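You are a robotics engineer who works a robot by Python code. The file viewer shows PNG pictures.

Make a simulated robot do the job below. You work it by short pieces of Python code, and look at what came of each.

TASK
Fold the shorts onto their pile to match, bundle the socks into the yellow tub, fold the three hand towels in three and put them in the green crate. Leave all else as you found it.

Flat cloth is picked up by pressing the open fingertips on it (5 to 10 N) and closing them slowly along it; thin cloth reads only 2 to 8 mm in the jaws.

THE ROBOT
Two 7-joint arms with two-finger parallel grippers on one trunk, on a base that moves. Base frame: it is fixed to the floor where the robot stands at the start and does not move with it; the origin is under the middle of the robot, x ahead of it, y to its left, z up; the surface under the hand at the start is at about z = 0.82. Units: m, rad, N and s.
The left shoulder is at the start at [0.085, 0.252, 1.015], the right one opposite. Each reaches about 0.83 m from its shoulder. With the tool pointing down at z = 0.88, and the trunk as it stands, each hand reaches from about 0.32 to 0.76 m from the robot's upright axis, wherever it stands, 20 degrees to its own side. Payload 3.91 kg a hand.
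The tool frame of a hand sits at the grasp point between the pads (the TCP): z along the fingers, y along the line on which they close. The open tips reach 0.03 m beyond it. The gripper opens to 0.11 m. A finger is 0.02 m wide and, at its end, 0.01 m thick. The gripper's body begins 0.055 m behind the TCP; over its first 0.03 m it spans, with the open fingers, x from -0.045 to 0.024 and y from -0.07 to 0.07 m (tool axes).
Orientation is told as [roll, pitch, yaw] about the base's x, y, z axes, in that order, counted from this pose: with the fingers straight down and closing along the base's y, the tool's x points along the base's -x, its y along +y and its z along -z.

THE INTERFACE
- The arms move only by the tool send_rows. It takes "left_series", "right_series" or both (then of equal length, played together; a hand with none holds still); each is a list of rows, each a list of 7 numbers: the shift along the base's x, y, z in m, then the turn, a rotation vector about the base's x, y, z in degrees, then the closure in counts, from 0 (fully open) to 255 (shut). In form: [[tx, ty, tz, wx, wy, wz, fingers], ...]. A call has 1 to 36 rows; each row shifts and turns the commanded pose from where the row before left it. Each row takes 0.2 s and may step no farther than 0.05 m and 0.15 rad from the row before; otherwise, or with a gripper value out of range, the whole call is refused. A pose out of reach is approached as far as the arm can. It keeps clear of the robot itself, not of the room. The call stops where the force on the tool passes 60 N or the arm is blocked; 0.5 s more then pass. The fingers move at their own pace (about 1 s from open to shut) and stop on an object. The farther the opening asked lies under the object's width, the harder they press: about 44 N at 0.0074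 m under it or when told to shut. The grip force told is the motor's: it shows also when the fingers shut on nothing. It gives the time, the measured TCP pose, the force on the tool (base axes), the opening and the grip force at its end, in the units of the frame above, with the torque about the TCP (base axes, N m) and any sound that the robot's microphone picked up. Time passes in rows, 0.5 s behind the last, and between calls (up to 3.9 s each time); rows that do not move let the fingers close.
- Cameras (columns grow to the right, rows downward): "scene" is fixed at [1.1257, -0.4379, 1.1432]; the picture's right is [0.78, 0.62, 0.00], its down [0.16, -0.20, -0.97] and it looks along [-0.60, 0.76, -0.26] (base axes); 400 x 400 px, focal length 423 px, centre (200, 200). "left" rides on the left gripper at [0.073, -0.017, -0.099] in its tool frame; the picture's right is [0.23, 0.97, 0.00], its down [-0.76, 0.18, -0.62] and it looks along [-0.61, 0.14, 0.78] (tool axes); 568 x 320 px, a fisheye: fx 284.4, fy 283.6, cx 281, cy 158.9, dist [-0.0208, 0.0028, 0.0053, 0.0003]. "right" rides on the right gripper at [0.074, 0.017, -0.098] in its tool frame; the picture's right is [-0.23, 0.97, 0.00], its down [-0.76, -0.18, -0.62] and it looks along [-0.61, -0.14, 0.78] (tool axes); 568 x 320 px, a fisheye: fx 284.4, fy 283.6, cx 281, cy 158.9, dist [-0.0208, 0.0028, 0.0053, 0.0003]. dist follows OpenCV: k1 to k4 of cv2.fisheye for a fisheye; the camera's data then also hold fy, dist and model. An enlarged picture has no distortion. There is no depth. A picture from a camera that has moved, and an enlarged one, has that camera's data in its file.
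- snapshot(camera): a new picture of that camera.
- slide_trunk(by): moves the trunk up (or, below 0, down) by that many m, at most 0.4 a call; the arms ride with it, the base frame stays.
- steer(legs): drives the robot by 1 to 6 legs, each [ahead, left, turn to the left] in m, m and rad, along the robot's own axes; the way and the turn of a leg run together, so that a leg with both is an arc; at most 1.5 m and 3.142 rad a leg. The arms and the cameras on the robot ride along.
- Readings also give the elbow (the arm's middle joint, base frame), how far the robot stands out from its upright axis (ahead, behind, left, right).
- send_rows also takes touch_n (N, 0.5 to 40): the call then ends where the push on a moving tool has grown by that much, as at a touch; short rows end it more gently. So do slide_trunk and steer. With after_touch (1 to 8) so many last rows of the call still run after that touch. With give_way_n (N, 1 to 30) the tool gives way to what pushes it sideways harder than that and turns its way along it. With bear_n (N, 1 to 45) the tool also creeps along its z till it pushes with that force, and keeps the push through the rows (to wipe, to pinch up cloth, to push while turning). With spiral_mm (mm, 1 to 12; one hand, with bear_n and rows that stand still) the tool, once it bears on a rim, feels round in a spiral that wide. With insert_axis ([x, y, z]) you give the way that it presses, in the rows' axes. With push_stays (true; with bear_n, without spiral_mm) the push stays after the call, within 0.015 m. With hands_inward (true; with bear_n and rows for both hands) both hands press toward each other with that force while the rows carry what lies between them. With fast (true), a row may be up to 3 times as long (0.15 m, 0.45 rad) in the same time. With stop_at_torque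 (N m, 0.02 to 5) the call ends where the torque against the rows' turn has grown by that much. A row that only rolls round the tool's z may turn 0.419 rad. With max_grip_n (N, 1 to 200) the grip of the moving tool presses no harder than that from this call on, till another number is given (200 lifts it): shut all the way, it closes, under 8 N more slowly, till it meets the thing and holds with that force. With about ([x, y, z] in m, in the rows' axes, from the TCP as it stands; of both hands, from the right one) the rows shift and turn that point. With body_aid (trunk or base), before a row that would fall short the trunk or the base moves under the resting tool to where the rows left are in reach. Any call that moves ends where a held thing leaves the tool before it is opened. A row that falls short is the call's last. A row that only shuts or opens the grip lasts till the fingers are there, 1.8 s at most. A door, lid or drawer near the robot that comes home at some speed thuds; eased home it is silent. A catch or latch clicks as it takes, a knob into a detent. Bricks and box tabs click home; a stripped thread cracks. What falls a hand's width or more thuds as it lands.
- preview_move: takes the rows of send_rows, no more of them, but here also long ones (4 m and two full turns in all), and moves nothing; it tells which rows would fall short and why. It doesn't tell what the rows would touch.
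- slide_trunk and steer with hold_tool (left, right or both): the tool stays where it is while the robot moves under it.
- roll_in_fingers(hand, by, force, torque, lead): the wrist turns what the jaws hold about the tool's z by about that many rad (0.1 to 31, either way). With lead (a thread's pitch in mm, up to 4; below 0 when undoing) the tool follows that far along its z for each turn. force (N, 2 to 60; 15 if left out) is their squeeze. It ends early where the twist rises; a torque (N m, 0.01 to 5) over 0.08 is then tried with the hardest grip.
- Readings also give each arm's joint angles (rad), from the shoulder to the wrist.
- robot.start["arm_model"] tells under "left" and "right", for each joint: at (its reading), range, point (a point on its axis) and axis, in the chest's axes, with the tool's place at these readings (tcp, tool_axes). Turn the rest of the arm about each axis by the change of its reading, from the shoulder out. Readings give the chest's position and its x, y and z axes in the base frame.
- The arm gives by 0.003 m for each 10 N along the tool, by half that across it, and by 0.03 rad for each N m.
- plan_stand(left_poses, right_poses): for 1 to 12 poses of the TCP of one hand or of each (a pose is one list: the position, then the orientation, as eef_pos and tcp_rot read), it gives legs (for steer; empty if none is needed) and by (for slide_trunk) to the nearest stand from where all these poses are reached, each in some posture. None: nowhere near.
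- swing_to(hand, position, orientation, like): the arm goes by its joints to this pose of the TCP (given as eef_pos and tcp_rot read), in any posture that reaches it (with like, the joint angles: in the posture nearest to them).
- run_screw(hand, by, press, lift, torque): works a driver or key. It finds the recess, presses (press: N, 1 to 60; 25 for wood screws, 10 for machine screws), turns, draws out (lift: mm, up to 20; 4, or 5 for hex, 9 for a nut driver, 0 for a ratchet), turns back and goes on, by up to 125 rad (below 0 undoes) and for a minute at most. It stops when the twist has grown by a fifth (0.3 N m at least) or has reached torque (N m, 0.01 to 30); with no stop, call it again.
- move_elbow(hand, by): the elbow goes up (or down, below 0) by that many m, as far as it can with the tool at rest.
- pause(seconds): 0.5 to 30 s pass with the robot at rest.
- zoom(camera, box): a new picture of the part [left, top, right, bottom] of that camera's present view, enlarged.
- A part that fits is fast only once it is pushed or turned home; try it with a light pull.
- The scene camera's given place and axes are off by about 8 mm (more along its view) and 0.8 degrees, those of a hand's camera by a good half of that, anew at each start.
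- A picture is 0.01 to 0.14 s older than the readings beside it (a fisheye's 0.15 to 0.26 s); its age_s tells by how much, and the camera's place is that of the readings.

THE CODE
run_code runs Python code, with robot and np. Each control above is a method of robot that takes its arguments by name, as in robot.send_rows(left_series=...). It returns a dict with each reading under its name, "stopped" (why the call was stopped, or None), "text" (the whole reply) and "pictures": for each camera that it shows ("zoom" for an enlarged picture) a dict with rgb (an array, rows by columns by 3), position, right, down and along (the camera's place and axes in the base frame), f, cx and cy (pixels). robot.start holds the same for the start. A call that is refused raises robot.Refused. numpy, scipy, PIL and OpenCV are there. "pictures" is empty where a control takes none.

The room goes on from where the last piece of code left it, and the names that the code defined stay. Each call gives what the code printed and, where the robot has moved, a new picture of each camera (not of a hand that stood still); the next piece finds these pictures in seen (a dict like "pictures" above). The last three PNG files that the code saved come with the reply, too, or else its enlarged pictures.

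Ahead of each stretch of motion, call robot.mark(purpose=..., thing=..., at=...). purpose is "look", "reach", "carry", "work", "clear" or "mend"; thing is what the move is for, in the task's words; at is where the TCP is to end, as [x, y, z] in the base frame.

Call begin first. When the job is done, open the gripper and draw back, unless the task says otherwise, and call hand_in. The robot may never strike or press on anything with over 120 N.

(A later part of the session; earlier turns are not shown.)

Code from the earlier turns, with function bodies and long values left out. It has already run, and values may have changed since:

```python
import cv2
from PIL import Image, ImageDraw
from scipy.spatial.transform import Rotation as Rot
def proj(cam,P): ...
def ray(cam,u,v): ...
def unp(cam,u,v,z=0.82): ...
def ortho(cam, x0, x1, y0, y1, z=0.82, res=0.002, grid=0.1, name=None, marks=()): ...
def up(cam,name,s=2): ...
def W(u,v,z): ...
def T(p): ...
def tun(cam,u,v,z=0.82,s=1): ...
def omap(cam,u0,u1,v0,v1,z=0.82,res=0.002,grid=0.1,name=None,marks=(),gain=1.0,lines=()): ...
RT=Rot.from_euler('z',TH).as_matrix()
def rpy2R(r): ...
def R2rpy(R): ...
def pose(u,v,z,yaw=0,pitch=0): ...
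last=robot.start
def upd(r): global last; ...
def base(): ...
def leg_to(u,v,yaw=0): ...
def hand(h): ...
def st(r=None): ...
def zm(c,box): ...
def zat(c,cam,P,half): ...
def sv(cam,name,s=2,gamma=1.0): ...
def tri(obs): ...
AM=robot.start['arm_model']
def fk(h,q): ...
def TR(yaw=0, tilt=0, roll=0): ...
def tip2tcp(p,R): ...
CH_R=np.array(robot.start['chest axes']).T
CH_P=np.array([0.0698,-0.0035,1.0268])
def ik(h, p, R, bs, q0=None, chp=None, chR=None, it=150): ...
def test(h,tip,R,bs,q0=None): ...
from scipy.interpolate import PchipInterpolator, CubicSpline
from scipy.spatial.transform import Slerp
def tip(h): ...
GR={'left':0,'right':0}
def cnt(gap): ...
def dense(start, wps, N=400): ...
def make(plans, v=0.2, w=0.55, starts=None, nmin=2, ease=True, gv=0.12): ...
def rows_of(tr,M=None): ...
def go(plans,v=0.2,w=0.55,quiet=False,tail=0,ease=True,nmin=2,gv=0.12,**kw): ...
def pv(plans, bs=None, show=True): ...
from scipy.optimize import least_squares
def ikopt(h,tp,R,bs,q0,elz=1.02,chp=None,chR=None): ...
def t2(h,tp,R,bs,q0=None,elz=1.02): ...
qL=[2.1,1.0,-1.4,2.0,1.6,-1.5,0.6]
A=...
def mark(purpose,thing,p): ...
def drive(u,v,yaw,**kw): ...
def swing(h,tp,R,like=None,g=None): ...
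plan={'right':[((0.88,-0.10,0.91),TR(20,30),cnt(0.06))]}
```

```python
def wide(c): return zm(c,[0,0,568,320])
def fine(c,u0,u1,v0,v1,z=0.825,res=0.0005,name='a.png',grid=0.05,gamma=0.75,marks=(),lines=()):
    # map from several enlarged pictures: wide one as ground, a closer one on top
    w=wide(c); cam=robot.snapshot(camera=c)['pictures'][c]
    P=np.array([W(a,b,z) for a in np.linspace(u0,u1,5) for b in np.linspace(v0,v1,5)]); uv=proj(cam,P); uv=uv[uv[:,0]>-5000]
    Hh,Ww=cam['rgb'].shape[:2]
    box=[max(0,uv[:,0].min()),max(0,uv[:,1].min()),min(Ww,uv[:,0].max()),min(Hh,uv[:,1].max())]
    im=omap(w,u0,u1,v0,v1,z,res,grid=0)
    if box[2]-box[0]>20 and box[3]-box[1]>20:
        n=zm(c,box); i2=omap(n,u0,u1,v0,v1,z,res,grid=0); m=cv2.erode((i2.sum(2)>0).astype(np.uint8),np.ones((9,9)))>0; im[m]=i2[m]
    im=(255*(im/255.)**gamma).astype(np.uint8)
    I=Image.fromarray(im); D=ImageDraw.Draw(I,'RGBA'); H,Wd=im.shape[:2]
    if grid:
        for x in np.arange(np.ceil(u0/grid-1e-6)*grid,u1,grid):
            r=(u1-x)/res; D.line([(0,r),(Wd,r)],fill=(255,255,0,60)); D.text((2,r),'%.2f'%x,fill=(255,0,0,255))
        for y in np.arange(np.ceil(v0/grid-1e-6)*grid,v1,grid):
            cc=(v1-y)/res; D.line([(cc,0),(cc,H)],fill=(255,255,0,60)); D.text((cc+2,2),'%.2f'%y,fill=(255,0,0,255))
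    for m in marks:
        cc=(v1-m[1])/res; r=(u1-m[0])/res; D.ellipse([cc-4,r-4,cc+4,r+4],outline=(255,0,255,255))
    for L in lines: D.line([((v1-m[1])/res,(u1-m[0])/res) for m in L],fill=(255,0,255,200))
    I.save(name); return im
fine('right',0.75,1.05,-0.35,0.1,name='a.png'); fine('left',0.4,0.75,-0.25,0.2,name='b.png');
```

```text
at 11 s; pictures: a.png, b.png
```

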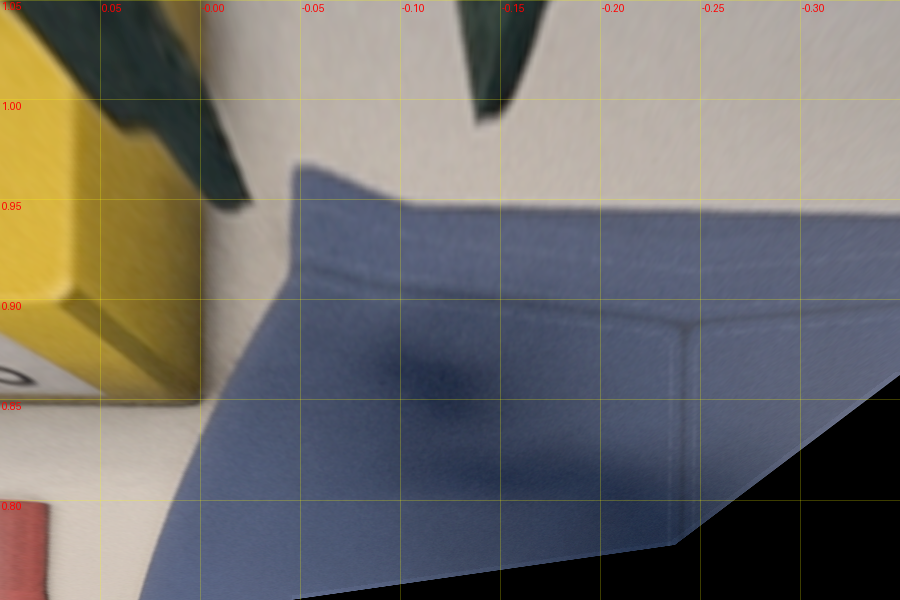

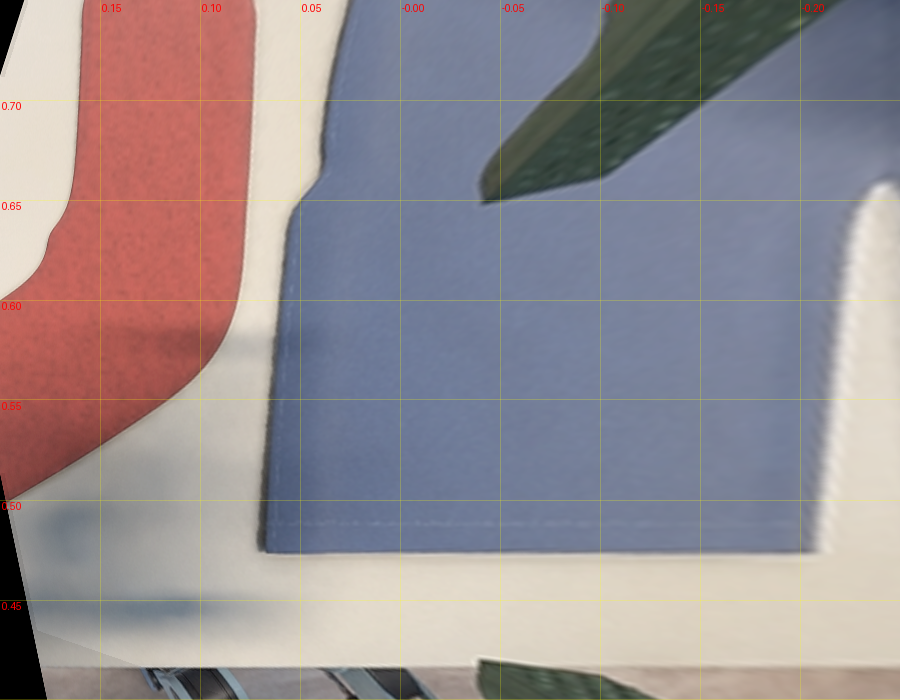

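```python
def still(h,n,g=None): return [[0,0,0,0,0,0,GR[h] if g is None else g]]*n
def raw(rows,quiet=False,**kw):
    r=upd(robot.send_rows(**{h+'_series':x for h,x in rows.items()},**kw))
    for h in rows: GR[h]=rows[h][-1][6]
    extra=[l for l in r['text'].split('\n') if not any(l.startswith(x) for x in ('t:','left_e','left_t','left_f','left_j','right_e','right_t','right_f','right_j','trunk tr','robot x','stands','chest'))]
    if extra: print('NOTE',extra)
    if not quiet: st(); print('tips',{h:tip(h)[0].round(4) for h in rows})
    return r
mark('reach','shorts',(0.52,0.06,0.85))
go({'left':[((0.52,0.05,0.84),None,cnt(0.06))],'right':[((0.915,-0.088,0.842),None,cnt(0.06))]},v=0.1)
r=raw({h:still(h,8) for h in ('left','right')},bear_n=7,insert_axis=[0,0,-1])
```

```text
NOTE ["left joints allow a turn about the tool's z of: [1.92, -4.538]", "right joints allow a turn about the tool's z of: [5.411, -0.524]"]
rows 6
t 13.0 stopped None base [ 0.123 -0.273  0.454] trunk [-0.275, 0.239]
left [0.5202 0.0628 0.8674] rpy [ -0.1 -24.9 -89.9] F [-0.1  0.1 -0.1] gap 0.06 gf 0.0 elbow [0.25 0.29 1.01] q [ 2.14  0.72 -1.45  1.75  1.92 -1.43 -0.99]
right [ 0.9005 -0.0932  0.8683] rpy [ -0.1 -30.   19.9] F [ 0.1 -0.6 -0.1] gap 0.0588 gf 0.1 elbow [ 0.63 -0.37  1.04] q [ 2.28  0.27 -1.74  0.87 -1.77  1.13 -2.36]
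NOTE ['left_mean force: [0.28, 0.3, 2.48]', 'right_mean force: [0.68, -0.27, 3.23]', "left joints allow a turn about the tool's z of: [1.92, -4.538]", "right joints allow a turn about the tool's z of: [5.411, -0.524]"]
t 14.8 stopped None base [ 0.123 -0.273  0.452] trunk [-0.275, 0.239]
left [0.5193 0.0626 0.8538] rpy [ -0.2 -24.9 -89.9] F [0.8 0.2 7.4] gap 0.0597 gf 0.0 elbow [0.25 0.29 1.  ] q [ 2.12  0.72 -1.45  1.75  1.9  -1.42 -1.  ]
right [ 0.9004 -0.0934  0.8577] rpy [ -0.1 -30.4  19.9] F [ 1.1 -0.7  8.1] gap 0.0588 gf 0.7 elbow [ 0.63 -0.37  1.04] q [ 2.26  0.27 -1.74  0.87 -1.78  1.11 -2.35]
tips {'left': array([0.5192, 0.05  , 0.8266]), 'right': array([ 0.9147, -0.0883,  0.8318])}
at 15 s; pictures: scene, right, left
```

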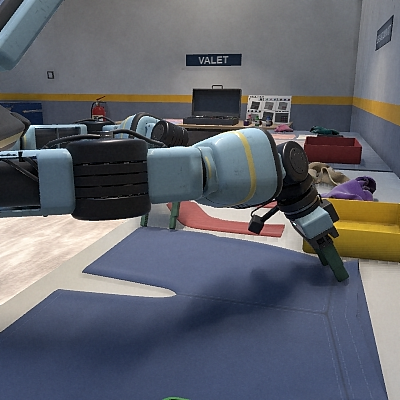

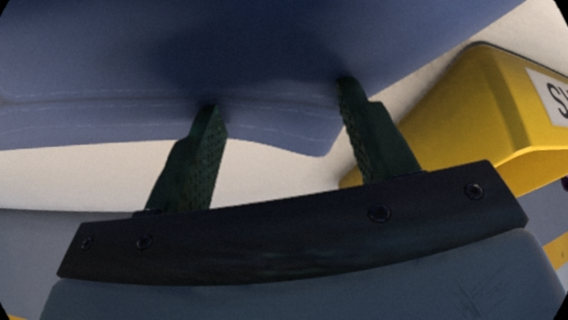

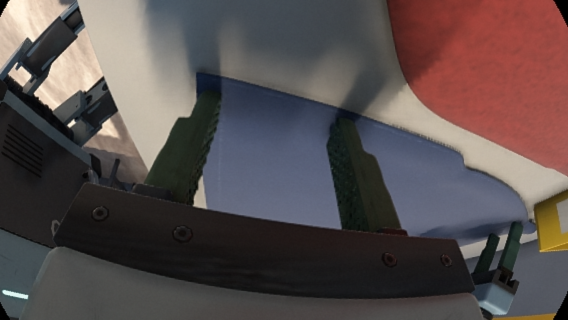

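```python
def closing(h,n=10,tail=2): return [[0,0,0,0,0,0,float(round(g))] for g in np.linspace(GR[h],255,n+1)[1:]]+[[0,0,0,0,0,0,255]]*tail
mark('work','shorts',(0.52,0.06,0.854))
r=raw({h:closing(h) for h in ('left','right')},bear_n=7,insert_axis=[0,0,-1])
def tipzoom(c,name,half=75):
    cam=robot.snapshot(camera=c)['pictures'][c]; u,v=proj(cam,W(*tip(c)[0])); z=zm(c,[u-half,max(0,v-half),u+half,v+half]); sv(z,name,1.4,0.65)
tipzoom('left','a.png'); tipzoom('right','b.png')
```

```text
NOTE ['left_mean force: [0.89, -0.01, 6.95]', 'right_mean force: [-0.79, -1.68, 6.99]', "left joints allow a turn about the tool's z of: [1.92, -4.538]", "right joints allow a turn about the tool's z of: [5.411, -0.524]"]
t 24.0 stopped None base [ 0.123 -0.273  0.452] trunk [-0.275, 0.239]
left [0.5198 0.0624 0.854 ] rpy [  0.5 -25.1 -90. ] F [ 1.5 -0.4  6.9] gap 0.0063 gf 6.0 elbow [0.25 0.29 1.  ] q [ 2.11  0.73 -1.45  1.76  1.9  -1.41 -1.  ]
right [ 0.9    -0.0938  0.8578] rpy [  0.3 -30.2  20. ] F [-1.7 -1.3  7.5] gap 0.0069 gf 8.2 elbow [ 0.63 -0.38  1.04] q [ 2.26  0.27 -1.74  0.87 -1.78  1.11 -2.36]
tips {'left': array([0.52  , 0.0497, 0.8268]), 'right': array([ 0.9142, -0.0885,  0.8319])}
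at 24 s; pictures: scene, right, left, a.png, b.png
```

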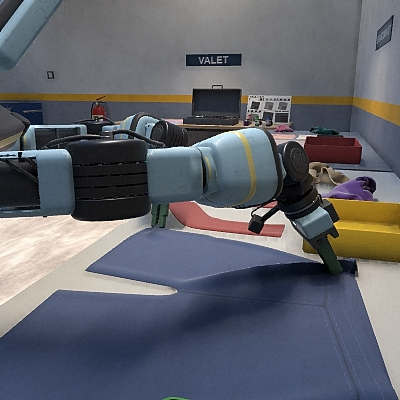

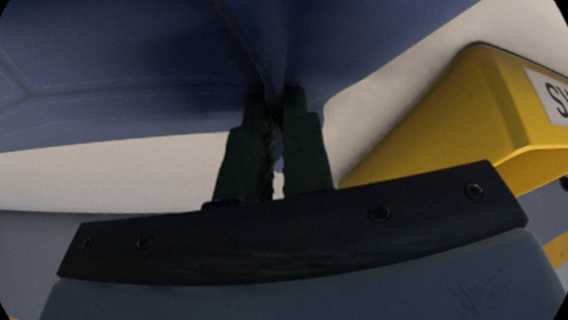

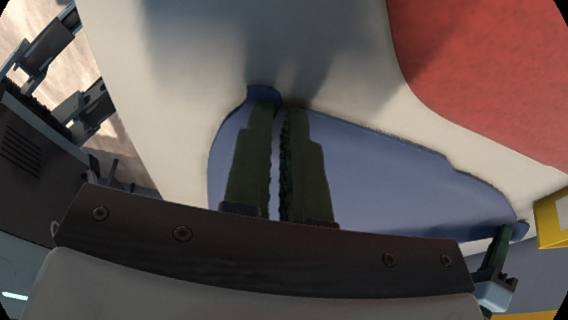

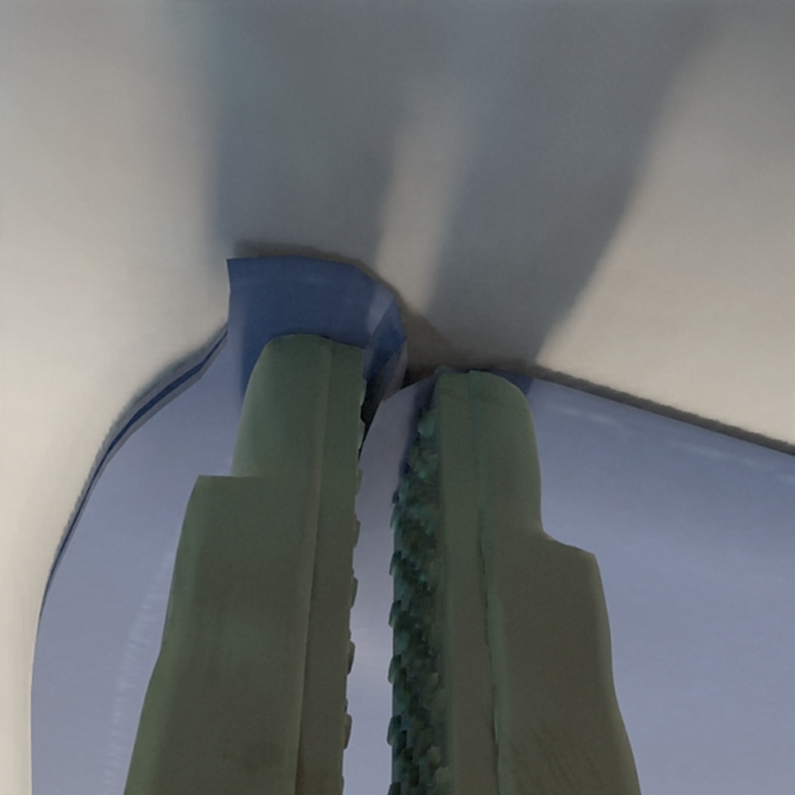

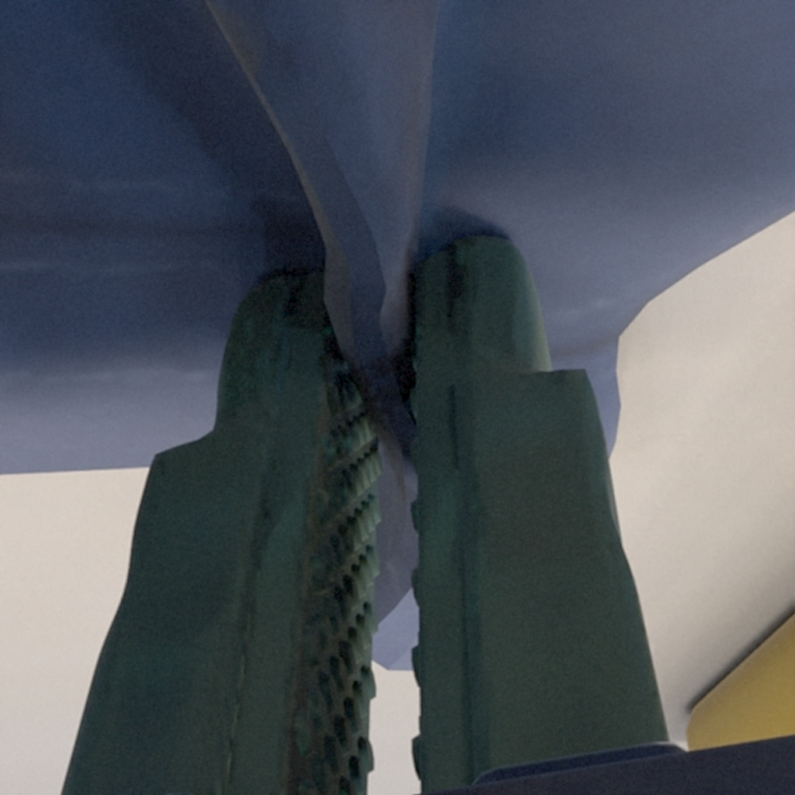

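```python
mark('work','shorts',(0.52,-0.11,1.02))
plan={'left':[((0.52,0.025,0.88),TR(-90,20)),((0.52,-0.11,0.99),TR(-90,0))],'right':[((0.915,-0.095,0.85),None),((0.915,-0.135,0.89),TR(20,30,5))]}
if 'every row' in pv(plan): go(plan,v=0.12)
sv(zm('scene',[50,130,400,400]),'a.png',2,0.8)
```

```text
every row is in reach
NOTE ["left joints allow a turn about the tool's z of: [2.618, -3.665]", "right joints allow a turn about the tool's z of: [5.411, -0.524]"]
rows 11
t 26.7 stopped None base [ 0.123 -0.273  0.454] trunk [-0.275, 0.239]
left [ 0.5209 -0.1101  1.0148] rpy [ -0.7   0.2 -90. ] F [ 0.4  0.1 -0.5] gap 0.003 gf 43.6 elbow [0.36 0.14 1.14] q [ 2.57  0.15 -1.44  1.63  1.98 -1.74 -0.48]
right [ 0.902  -0.141   0.9123] rpy [  5.8 -29.6  17. ] F [-0.3 -0.1 -0.6] gap 0.006 gf 4.7 elbow [ 0.64 -0.44  1.06] q [ 2.34  0.45 -1.68  1.06 -1.72  1.16 -2.37]
at 27 s; pictures: scene, right, left, a.png
```

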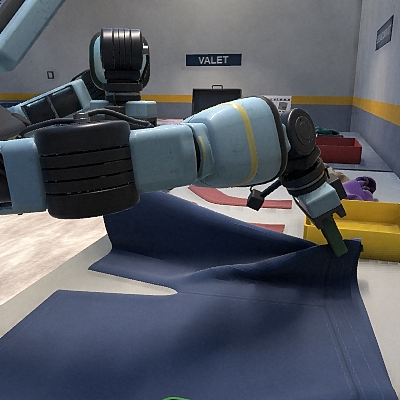

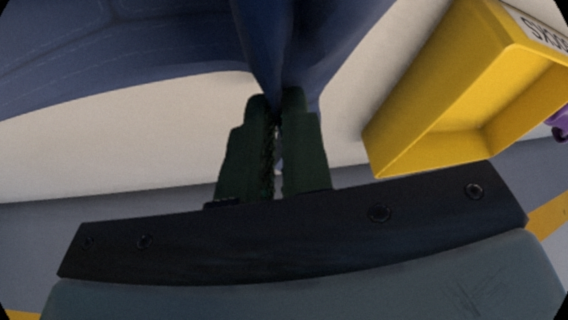

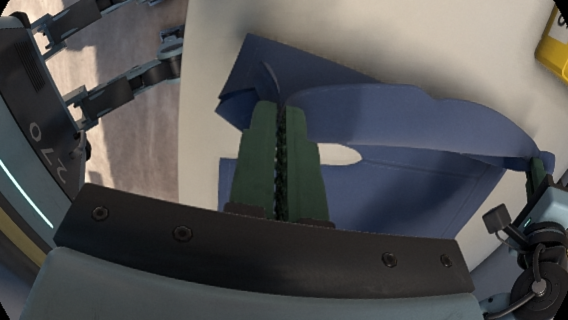

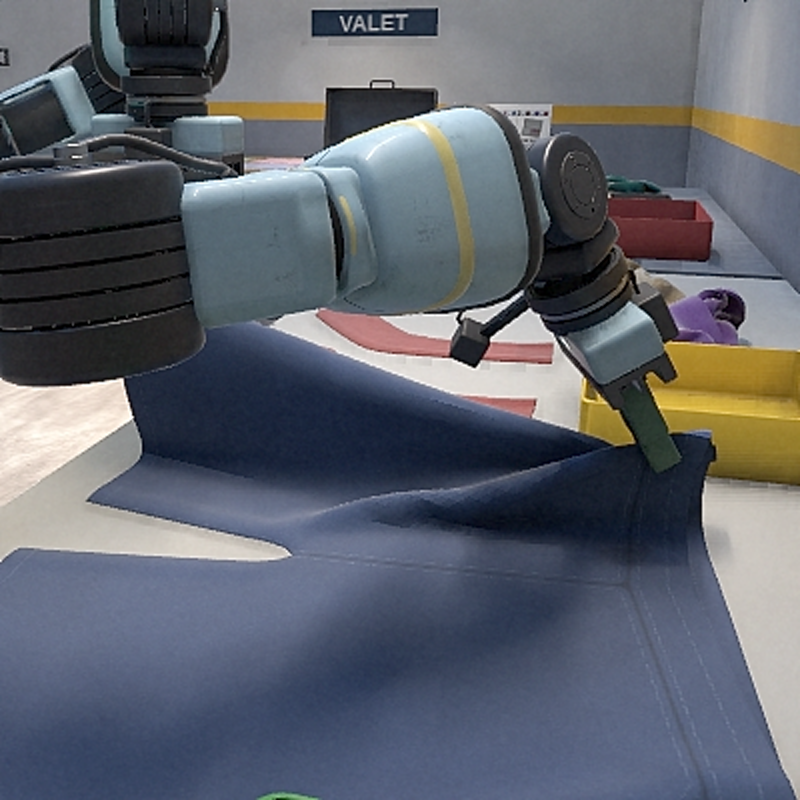

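```python
mark('work','shorts',(0.52,-0.31,1.015))
drive(0.123,-0.473,26); st()
sv(zm('scene',[50,130,400,400]),'a.png',2,0.8)
sv(wide('left'),'b.png',1.6,0.7)
```

```text
t 29.4 stopped None base [ 0.125 -0.473  0.443] trunk [-0.274, 0.24]
left [ 0.523  -0.3126  1.0147] rpy [ -0.7   0.1 -89.9] F [ 0.4  0.3 -0.3] gap 0.003 gf 43.7 elbow [ 0.36 -0.06  1.14] q [ 2.57  0.15 -1.44  1.63  1.98 -1.74 -0.48]
right [ 0.9045 -0.3443  0.9115] rpy [  5.7 -29.6  17. ] F [-0.6 -0.4 -0.5] gap 0.006 gf 5.4 elbow [ 0.64 -0.64  1.06] q [ 2.34  0.45 -1.68  1.06 -1.72  1.16 -2.37]
at 30 s; pictures: scene, right, left, a.png, b.png
```

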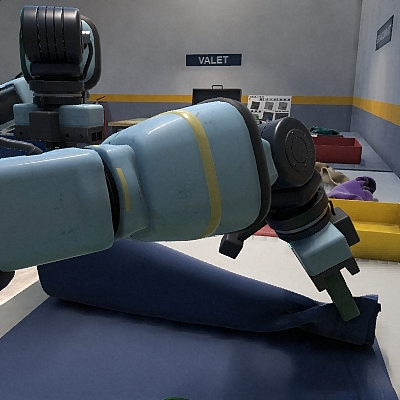

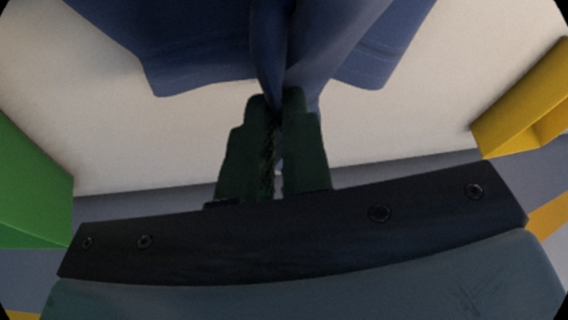

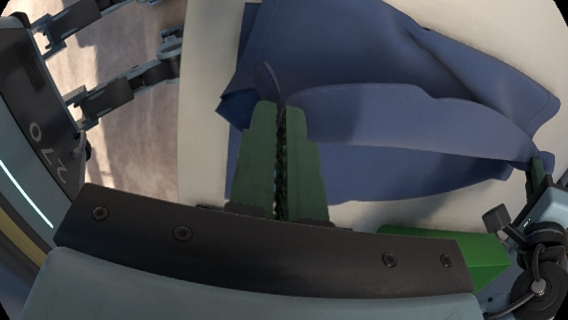

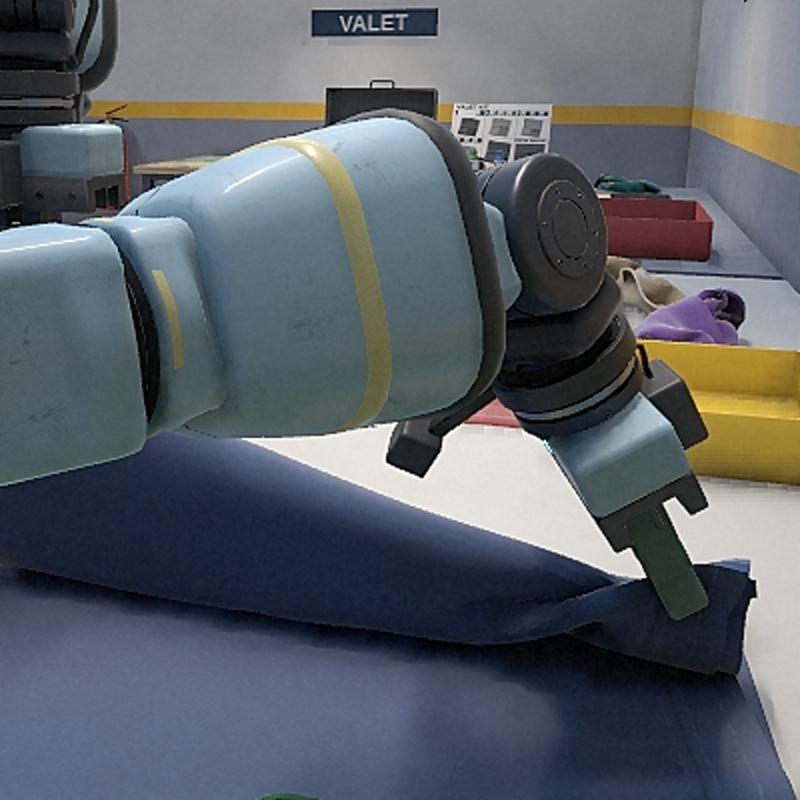

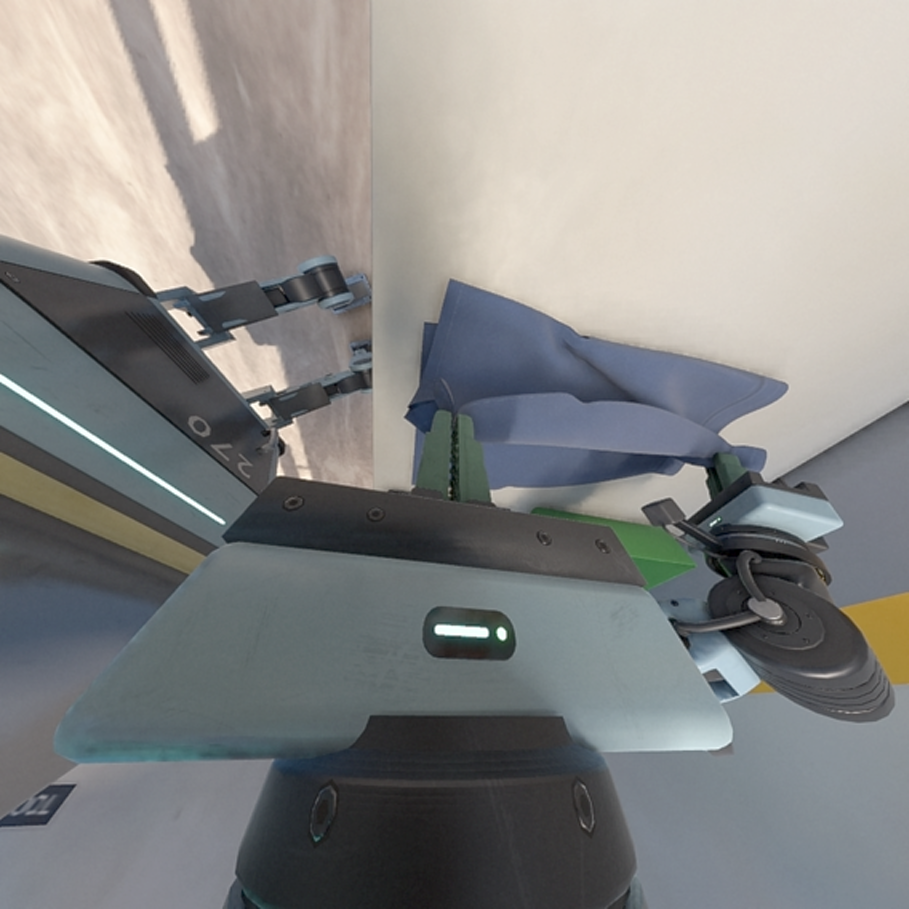

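```python
fine('left',0.4,1.05,-0.7,-0.05,name='a.png',res=0.0007,z=0.83); fine('right',0.7,1.05,-0.6,-0.1,name='b.png',z=0.83);
Bnow=None
print(pv({'left':[((0.52,-0.42,0.95),TR(-90,-15))],'right':[((0.915,-0.40,0.85),TR(10,30,30))]}))
print(pv({'left':[((0.52,-0.42,0.95),TR(-90,-15)),((0.52,-0.53,0.85),TR(-90,-25))],'right':[((0.915,-0.40,0.85),TR(10,30,30))]*2}))
```

```text
left hand would fall short: row 1 (row 1: the arm would meet the robot's body; short by 0.024 m and 0.052 rad; the last pose is in reach with the trunk moved by 0.15 m; with body_aid the robot looks for a place from which the rows are in reach)
left hand would fall short: row 1 (row 1: the arm would meet the robot's body; short by 0.024 m and 0.052 rad; the last pose is in reach with the trunk moved by 0.15 m; with body_aid the robot looks for a place from which the rows are in reach)
left hand would fall short: row 1, 2 (row 1: the arm would meet the robot's body; short by 0.024 m and 0.052 rad; no clear posture reaches the last pose from here; it does with the base 0.0 m ahead and -0.2 to the left; with body_aid the robot looks for a place from which the rows are in reach)
left hand would fall short: row 1, 2 (row 1: the arm would meet the robot's body; short by 0.024 m and 0.052 rad; no clear posture reaches the last pose from here; it does with the base 0.0 m ahead and -0.2 to the left; with body_aid the robot looks for a place from which the rows are in reach)
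at 30 s; pictures: scene, a.png, b.png
```

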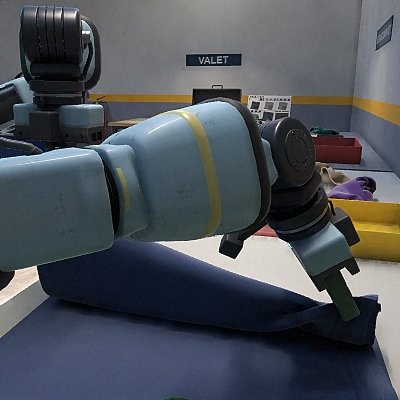

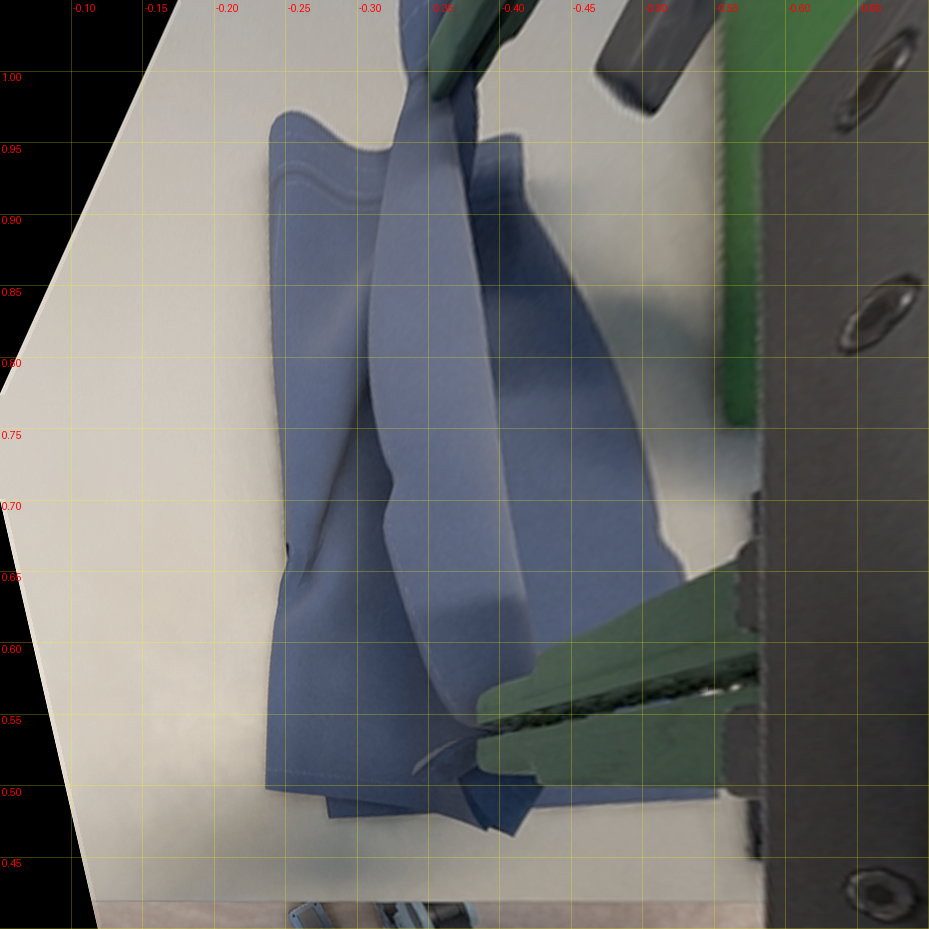

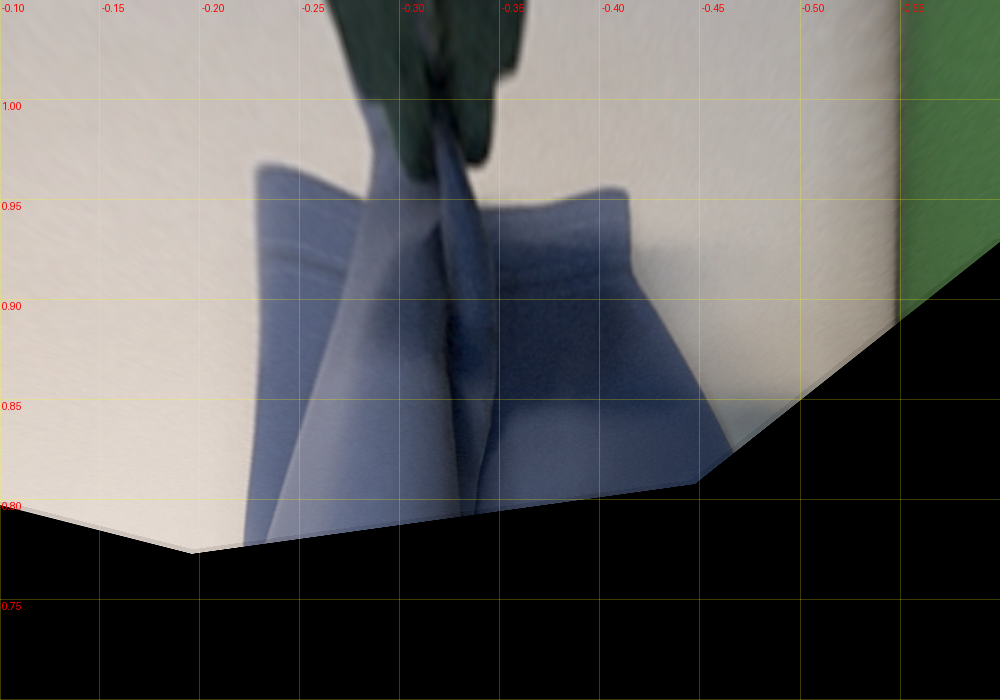

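```python
mark('work','shorts',(0.905,-0.385,0.885))
plan={'left':[((0.525,-0.325,0.955),TR(-90,-18))],'right':[((0.912,-0.368,0.868),TR(8,22,48))]}
q=t2('right',*plan['right'][0],(0.125,-0.473,25.4),elz=1.08)
if 'every row' in pv(plan): go(plan,v=0.1,w=0.45)
sv(zm('scene',[150,150,400,400]),'a.png',2,0.7)
fine('left',0.4,1.05,-0.7,-0.05,name='b.png',res=0.0007,z=0.83);
```

```text
right err 0.0000 q [ 2.43  0.74 -2.06  1.24 -0.74  0.54 -2.6 ] sh [ 0.31 -0.67  1.02] el [ 0.63 -0.74  1.07] wr [ 0.85 -0.53  1.  ] ext 0.556
every row is in reach
NOTE ["left joints allow a turn about the tool's z of: [2.618, -3.491]", "right joints allow a turn about the tool's z of: [6.109, -0.524]"]
rows 10
t 32.7 stopped None base [ 0.125 -0.473  0.443] trunk [-0.274, 0.24]
left [ 0.5253 -0.335   0.9839] rpy [ -0.3  18.  -90.1] F [-0.  -0.1  0.3] gap 0.003 gf 43.9 elbow [ 0.38 -0.12  1.16] q [ 2.62 -0.04 -1.56  1.58  1.89 -1.85 -0.42]
right [ 0.9039 -0.3909  0.8868] rpy [ 50.3 -14.6  -8.8] F [-0.3 -0.3 -0.6] gap 0.006 gf 4.4 elbow [ 0.63 -0.75  0.99] q [ 2.05  0.78 -1.36  1.23 -1.34  0.8  -2.37]
at 33 s; pictures: scene, right, left, a.png, b.png
```

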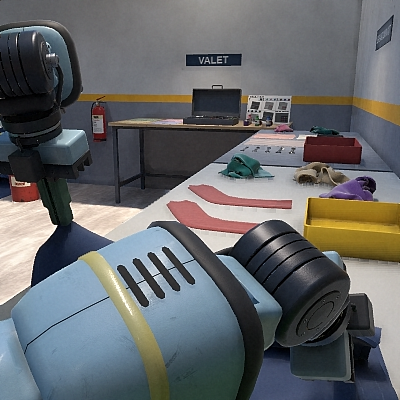

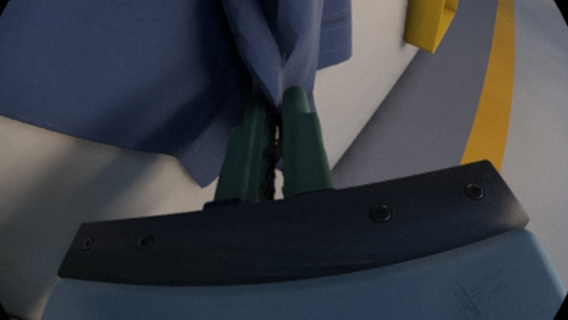

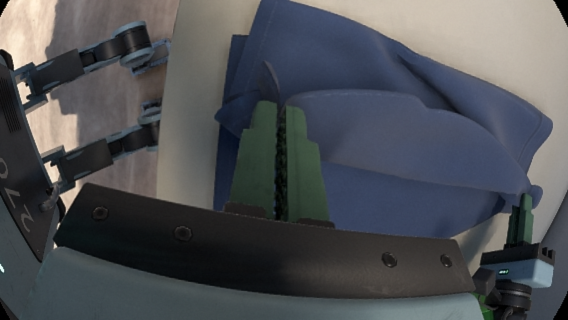

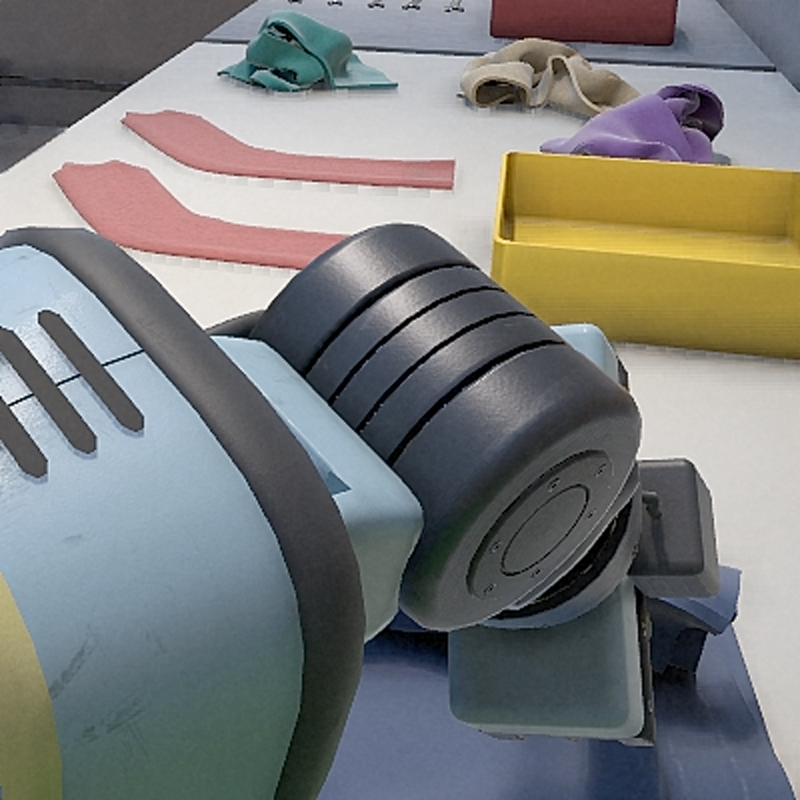

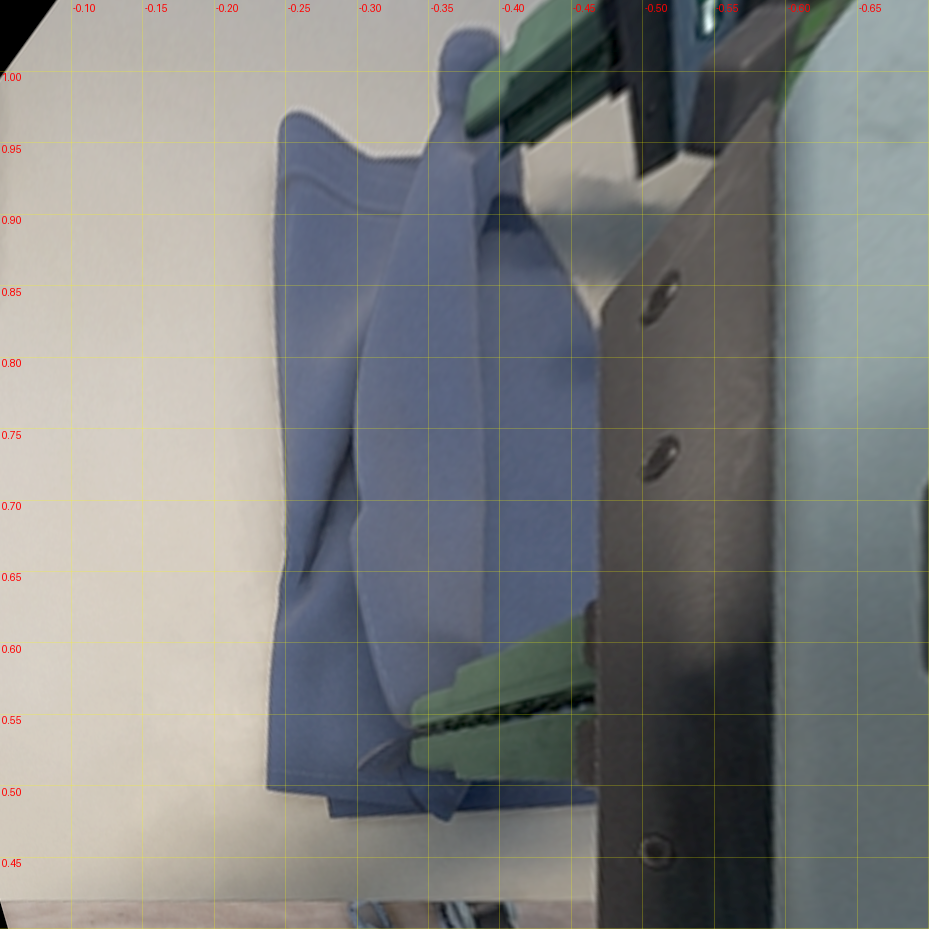

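```python
mark('clear','shorts',(0.72,-0.55,1.05))
p,R=tip('right')
raw({'right':[[0,0,0,0,0,0,cnt(0.05)]]},quiet=True)
plan={'right':[((0.905,-0.41,0.895),None,cnt(0.06)),((0.86,-0.46,0.97),TR(12,20,25)),((0.72,-0.55,1.02),TR(20,5,0))]}
if 'every row' in pv(plan): go(plan,v=0.18,w=0.6)
fine('left',0.4,1.05,-0.7,-0.05,name='b.png',res=0.0007,z=0.83);
```

```text
NOTE ['left_mean force: [-0.03, -0.18, 0.24]', 'right_mean force: [-0.04, -0.41, -0.41]', "right joints allow a turn about the tool's z of: [6.109, -0.524]"]
every row is in reach
NOTE ["right joints allow a turn about the tool's z of: [5.236, -0.698]"]
rows 11
t 36.9 stopped None base [ 0.125 -0.473  0.443] trunk [-0.274, 0.24]
left [ 0.5253 -0.3349  0.984 ] rpy [ -0.3  18.  -90.1] F [-0.1  0.   0.1] gap 0.003 gf 44.4 elbow [ 0.38 -0.12  1.16] q [ 2.62 -0.04 -1.56  1.58  1.89 -1.85 -0.42]
right [ 0.717  -0.5509  1.0497] rpy [-0.1 -4.8 20.2] F [ 0.3 -0.  -0.3] gap 0.0591 gf 0.0 elbow [ 0.59 -0.81  1.11] q [ 2.63  0.96 -1.48  1.71 -1.31  1.93 -2.24]
at 37 s; pictures: scene, right, b.png
```

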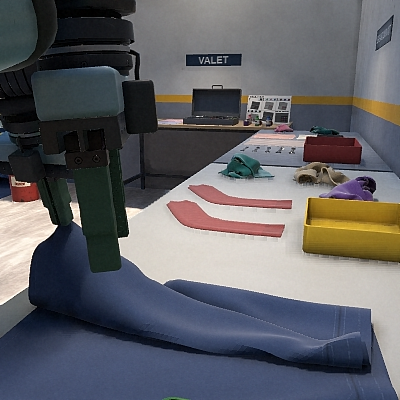

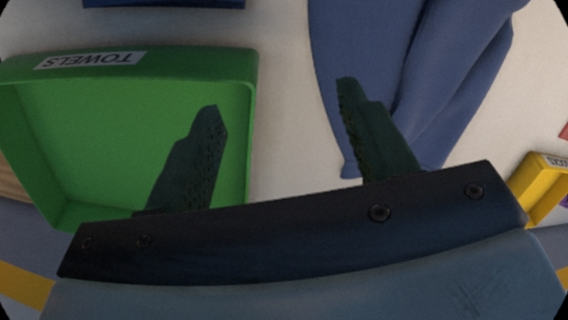

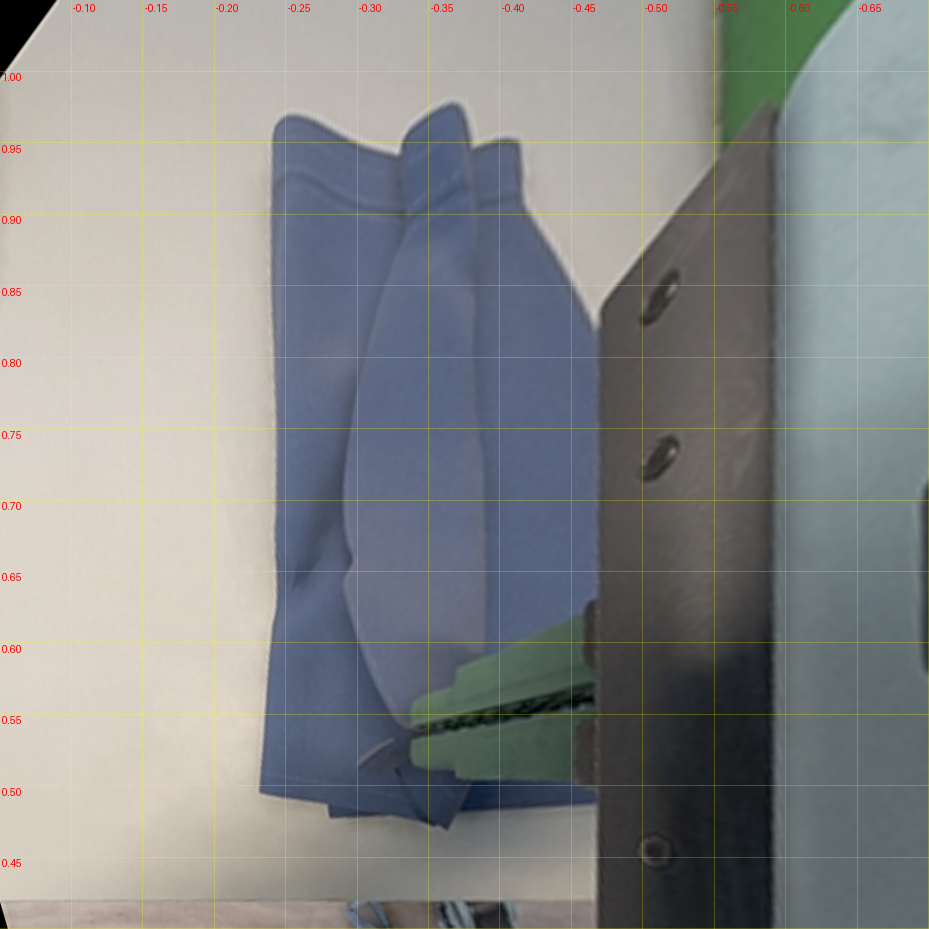

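```python
mark('work','shorts',(0.525,-0.335,0.984))
drive(0.12,-0.58,0,hold_tool='left'); st()
plan={'left':[((0.525,-0.44,0.925),TR(-90,-28)),((0.528,-0.525,0.865),TR(-90,-42))]}
pv(plan)
fine('right',0.38,0.85,-1.0,-0.4,name='a.png',res=0.0006,z=0.84);
```

```text
t 41.0 stopped None base [ 0.12  -0.581  0.008] trunk [-0.273, 0.241]
left [ 0.5234 -0.3313  0.9848] rpy [ -0.2  18.  -89.8] F [-0.6 -0.1 -0.1] gap 0.003 gf 44.1 elbow [ 0.42 -0.1   1.13] q [ 2.69  0.83 -1.64  2.14  1.94 -1.94 -0.28]
right [ 0.6272 -0.8997  1.05  ] rpy [ 0.  -4.7 -4.6] F [ 0.1 -0.1 -0.1] gap 0.0591 gf 0.1 elbow [ 0.41 -1.09  1.11] q [ 2.63  0.96 -1.48  1.71 -1.3   1.93 -2.24]
every row is in reach
at 41 s; pictures: scene, right, a.png
```

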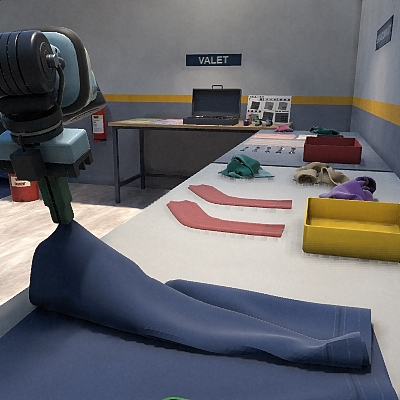

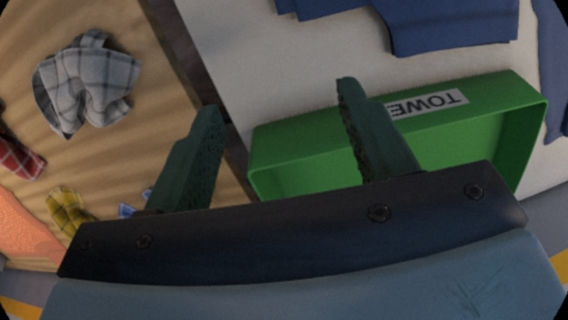

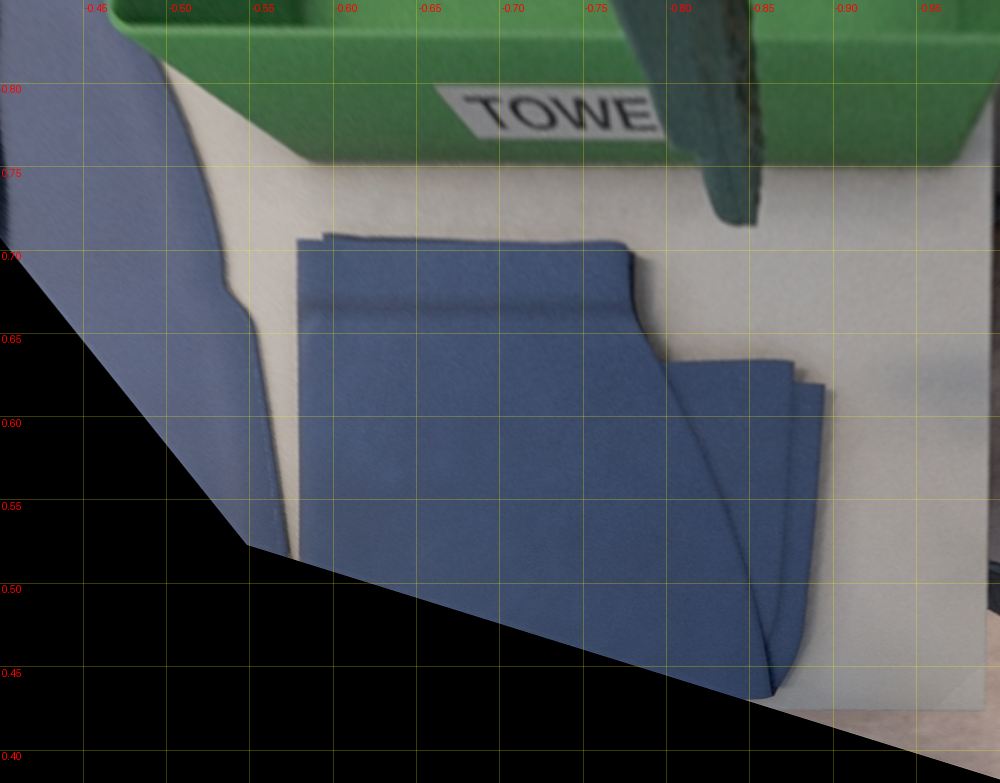

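```python
pileW=wide('right')
mark('work','shorts',(0.532,-0.565,0.88))
plan={'left':[((0.527,-0.45,0.935),TR(-90,-28)),((0.532,-0.542,0.86),TR(-90,-45))]}
if 'every row' in pv(plan): go(plan,v=0.12,w=0.45)
fine('left',0.4,1.05,-0.7,-0.05,name='b.png',res=0.0007,z=0.83);
sv(zm('scene',[0,200,400,400]),'a.png',2,0.7)
```

```text
every row is in reach
NOTE ["left joints allow a turn about the tool's z of: [2.967, 0.0]"]
rows 12
t 43.8 stopped None base [ 0.12  -0.581  0.008] trunk [-0.273, 0.241]
left [ 0.5324 -0.5632  0.8807] rpy [ -0.2  45.1 -89.9] F [-0.7  0.7  0. ] gap 0.003 gf 43.8 elbow [ 0.51 -0.41  1.11] q [ 2.53 -0.16 -1.9   1.58  1.96 -2.    0.03]
right [ 0.6275 -0.8999  1.0498] rpy [ 0.  -4.7 -4.6] F [ 0.2 -0.4 -0.3] gap 0.0591 gf 0.1 elbow [ 0.41 -1.09  1.11] q [ 2.63  0.96 -1.48  1.71 -1.3   1.93 -2.24]
at 44 s; pictures: scene, left, b.png, a.png
```

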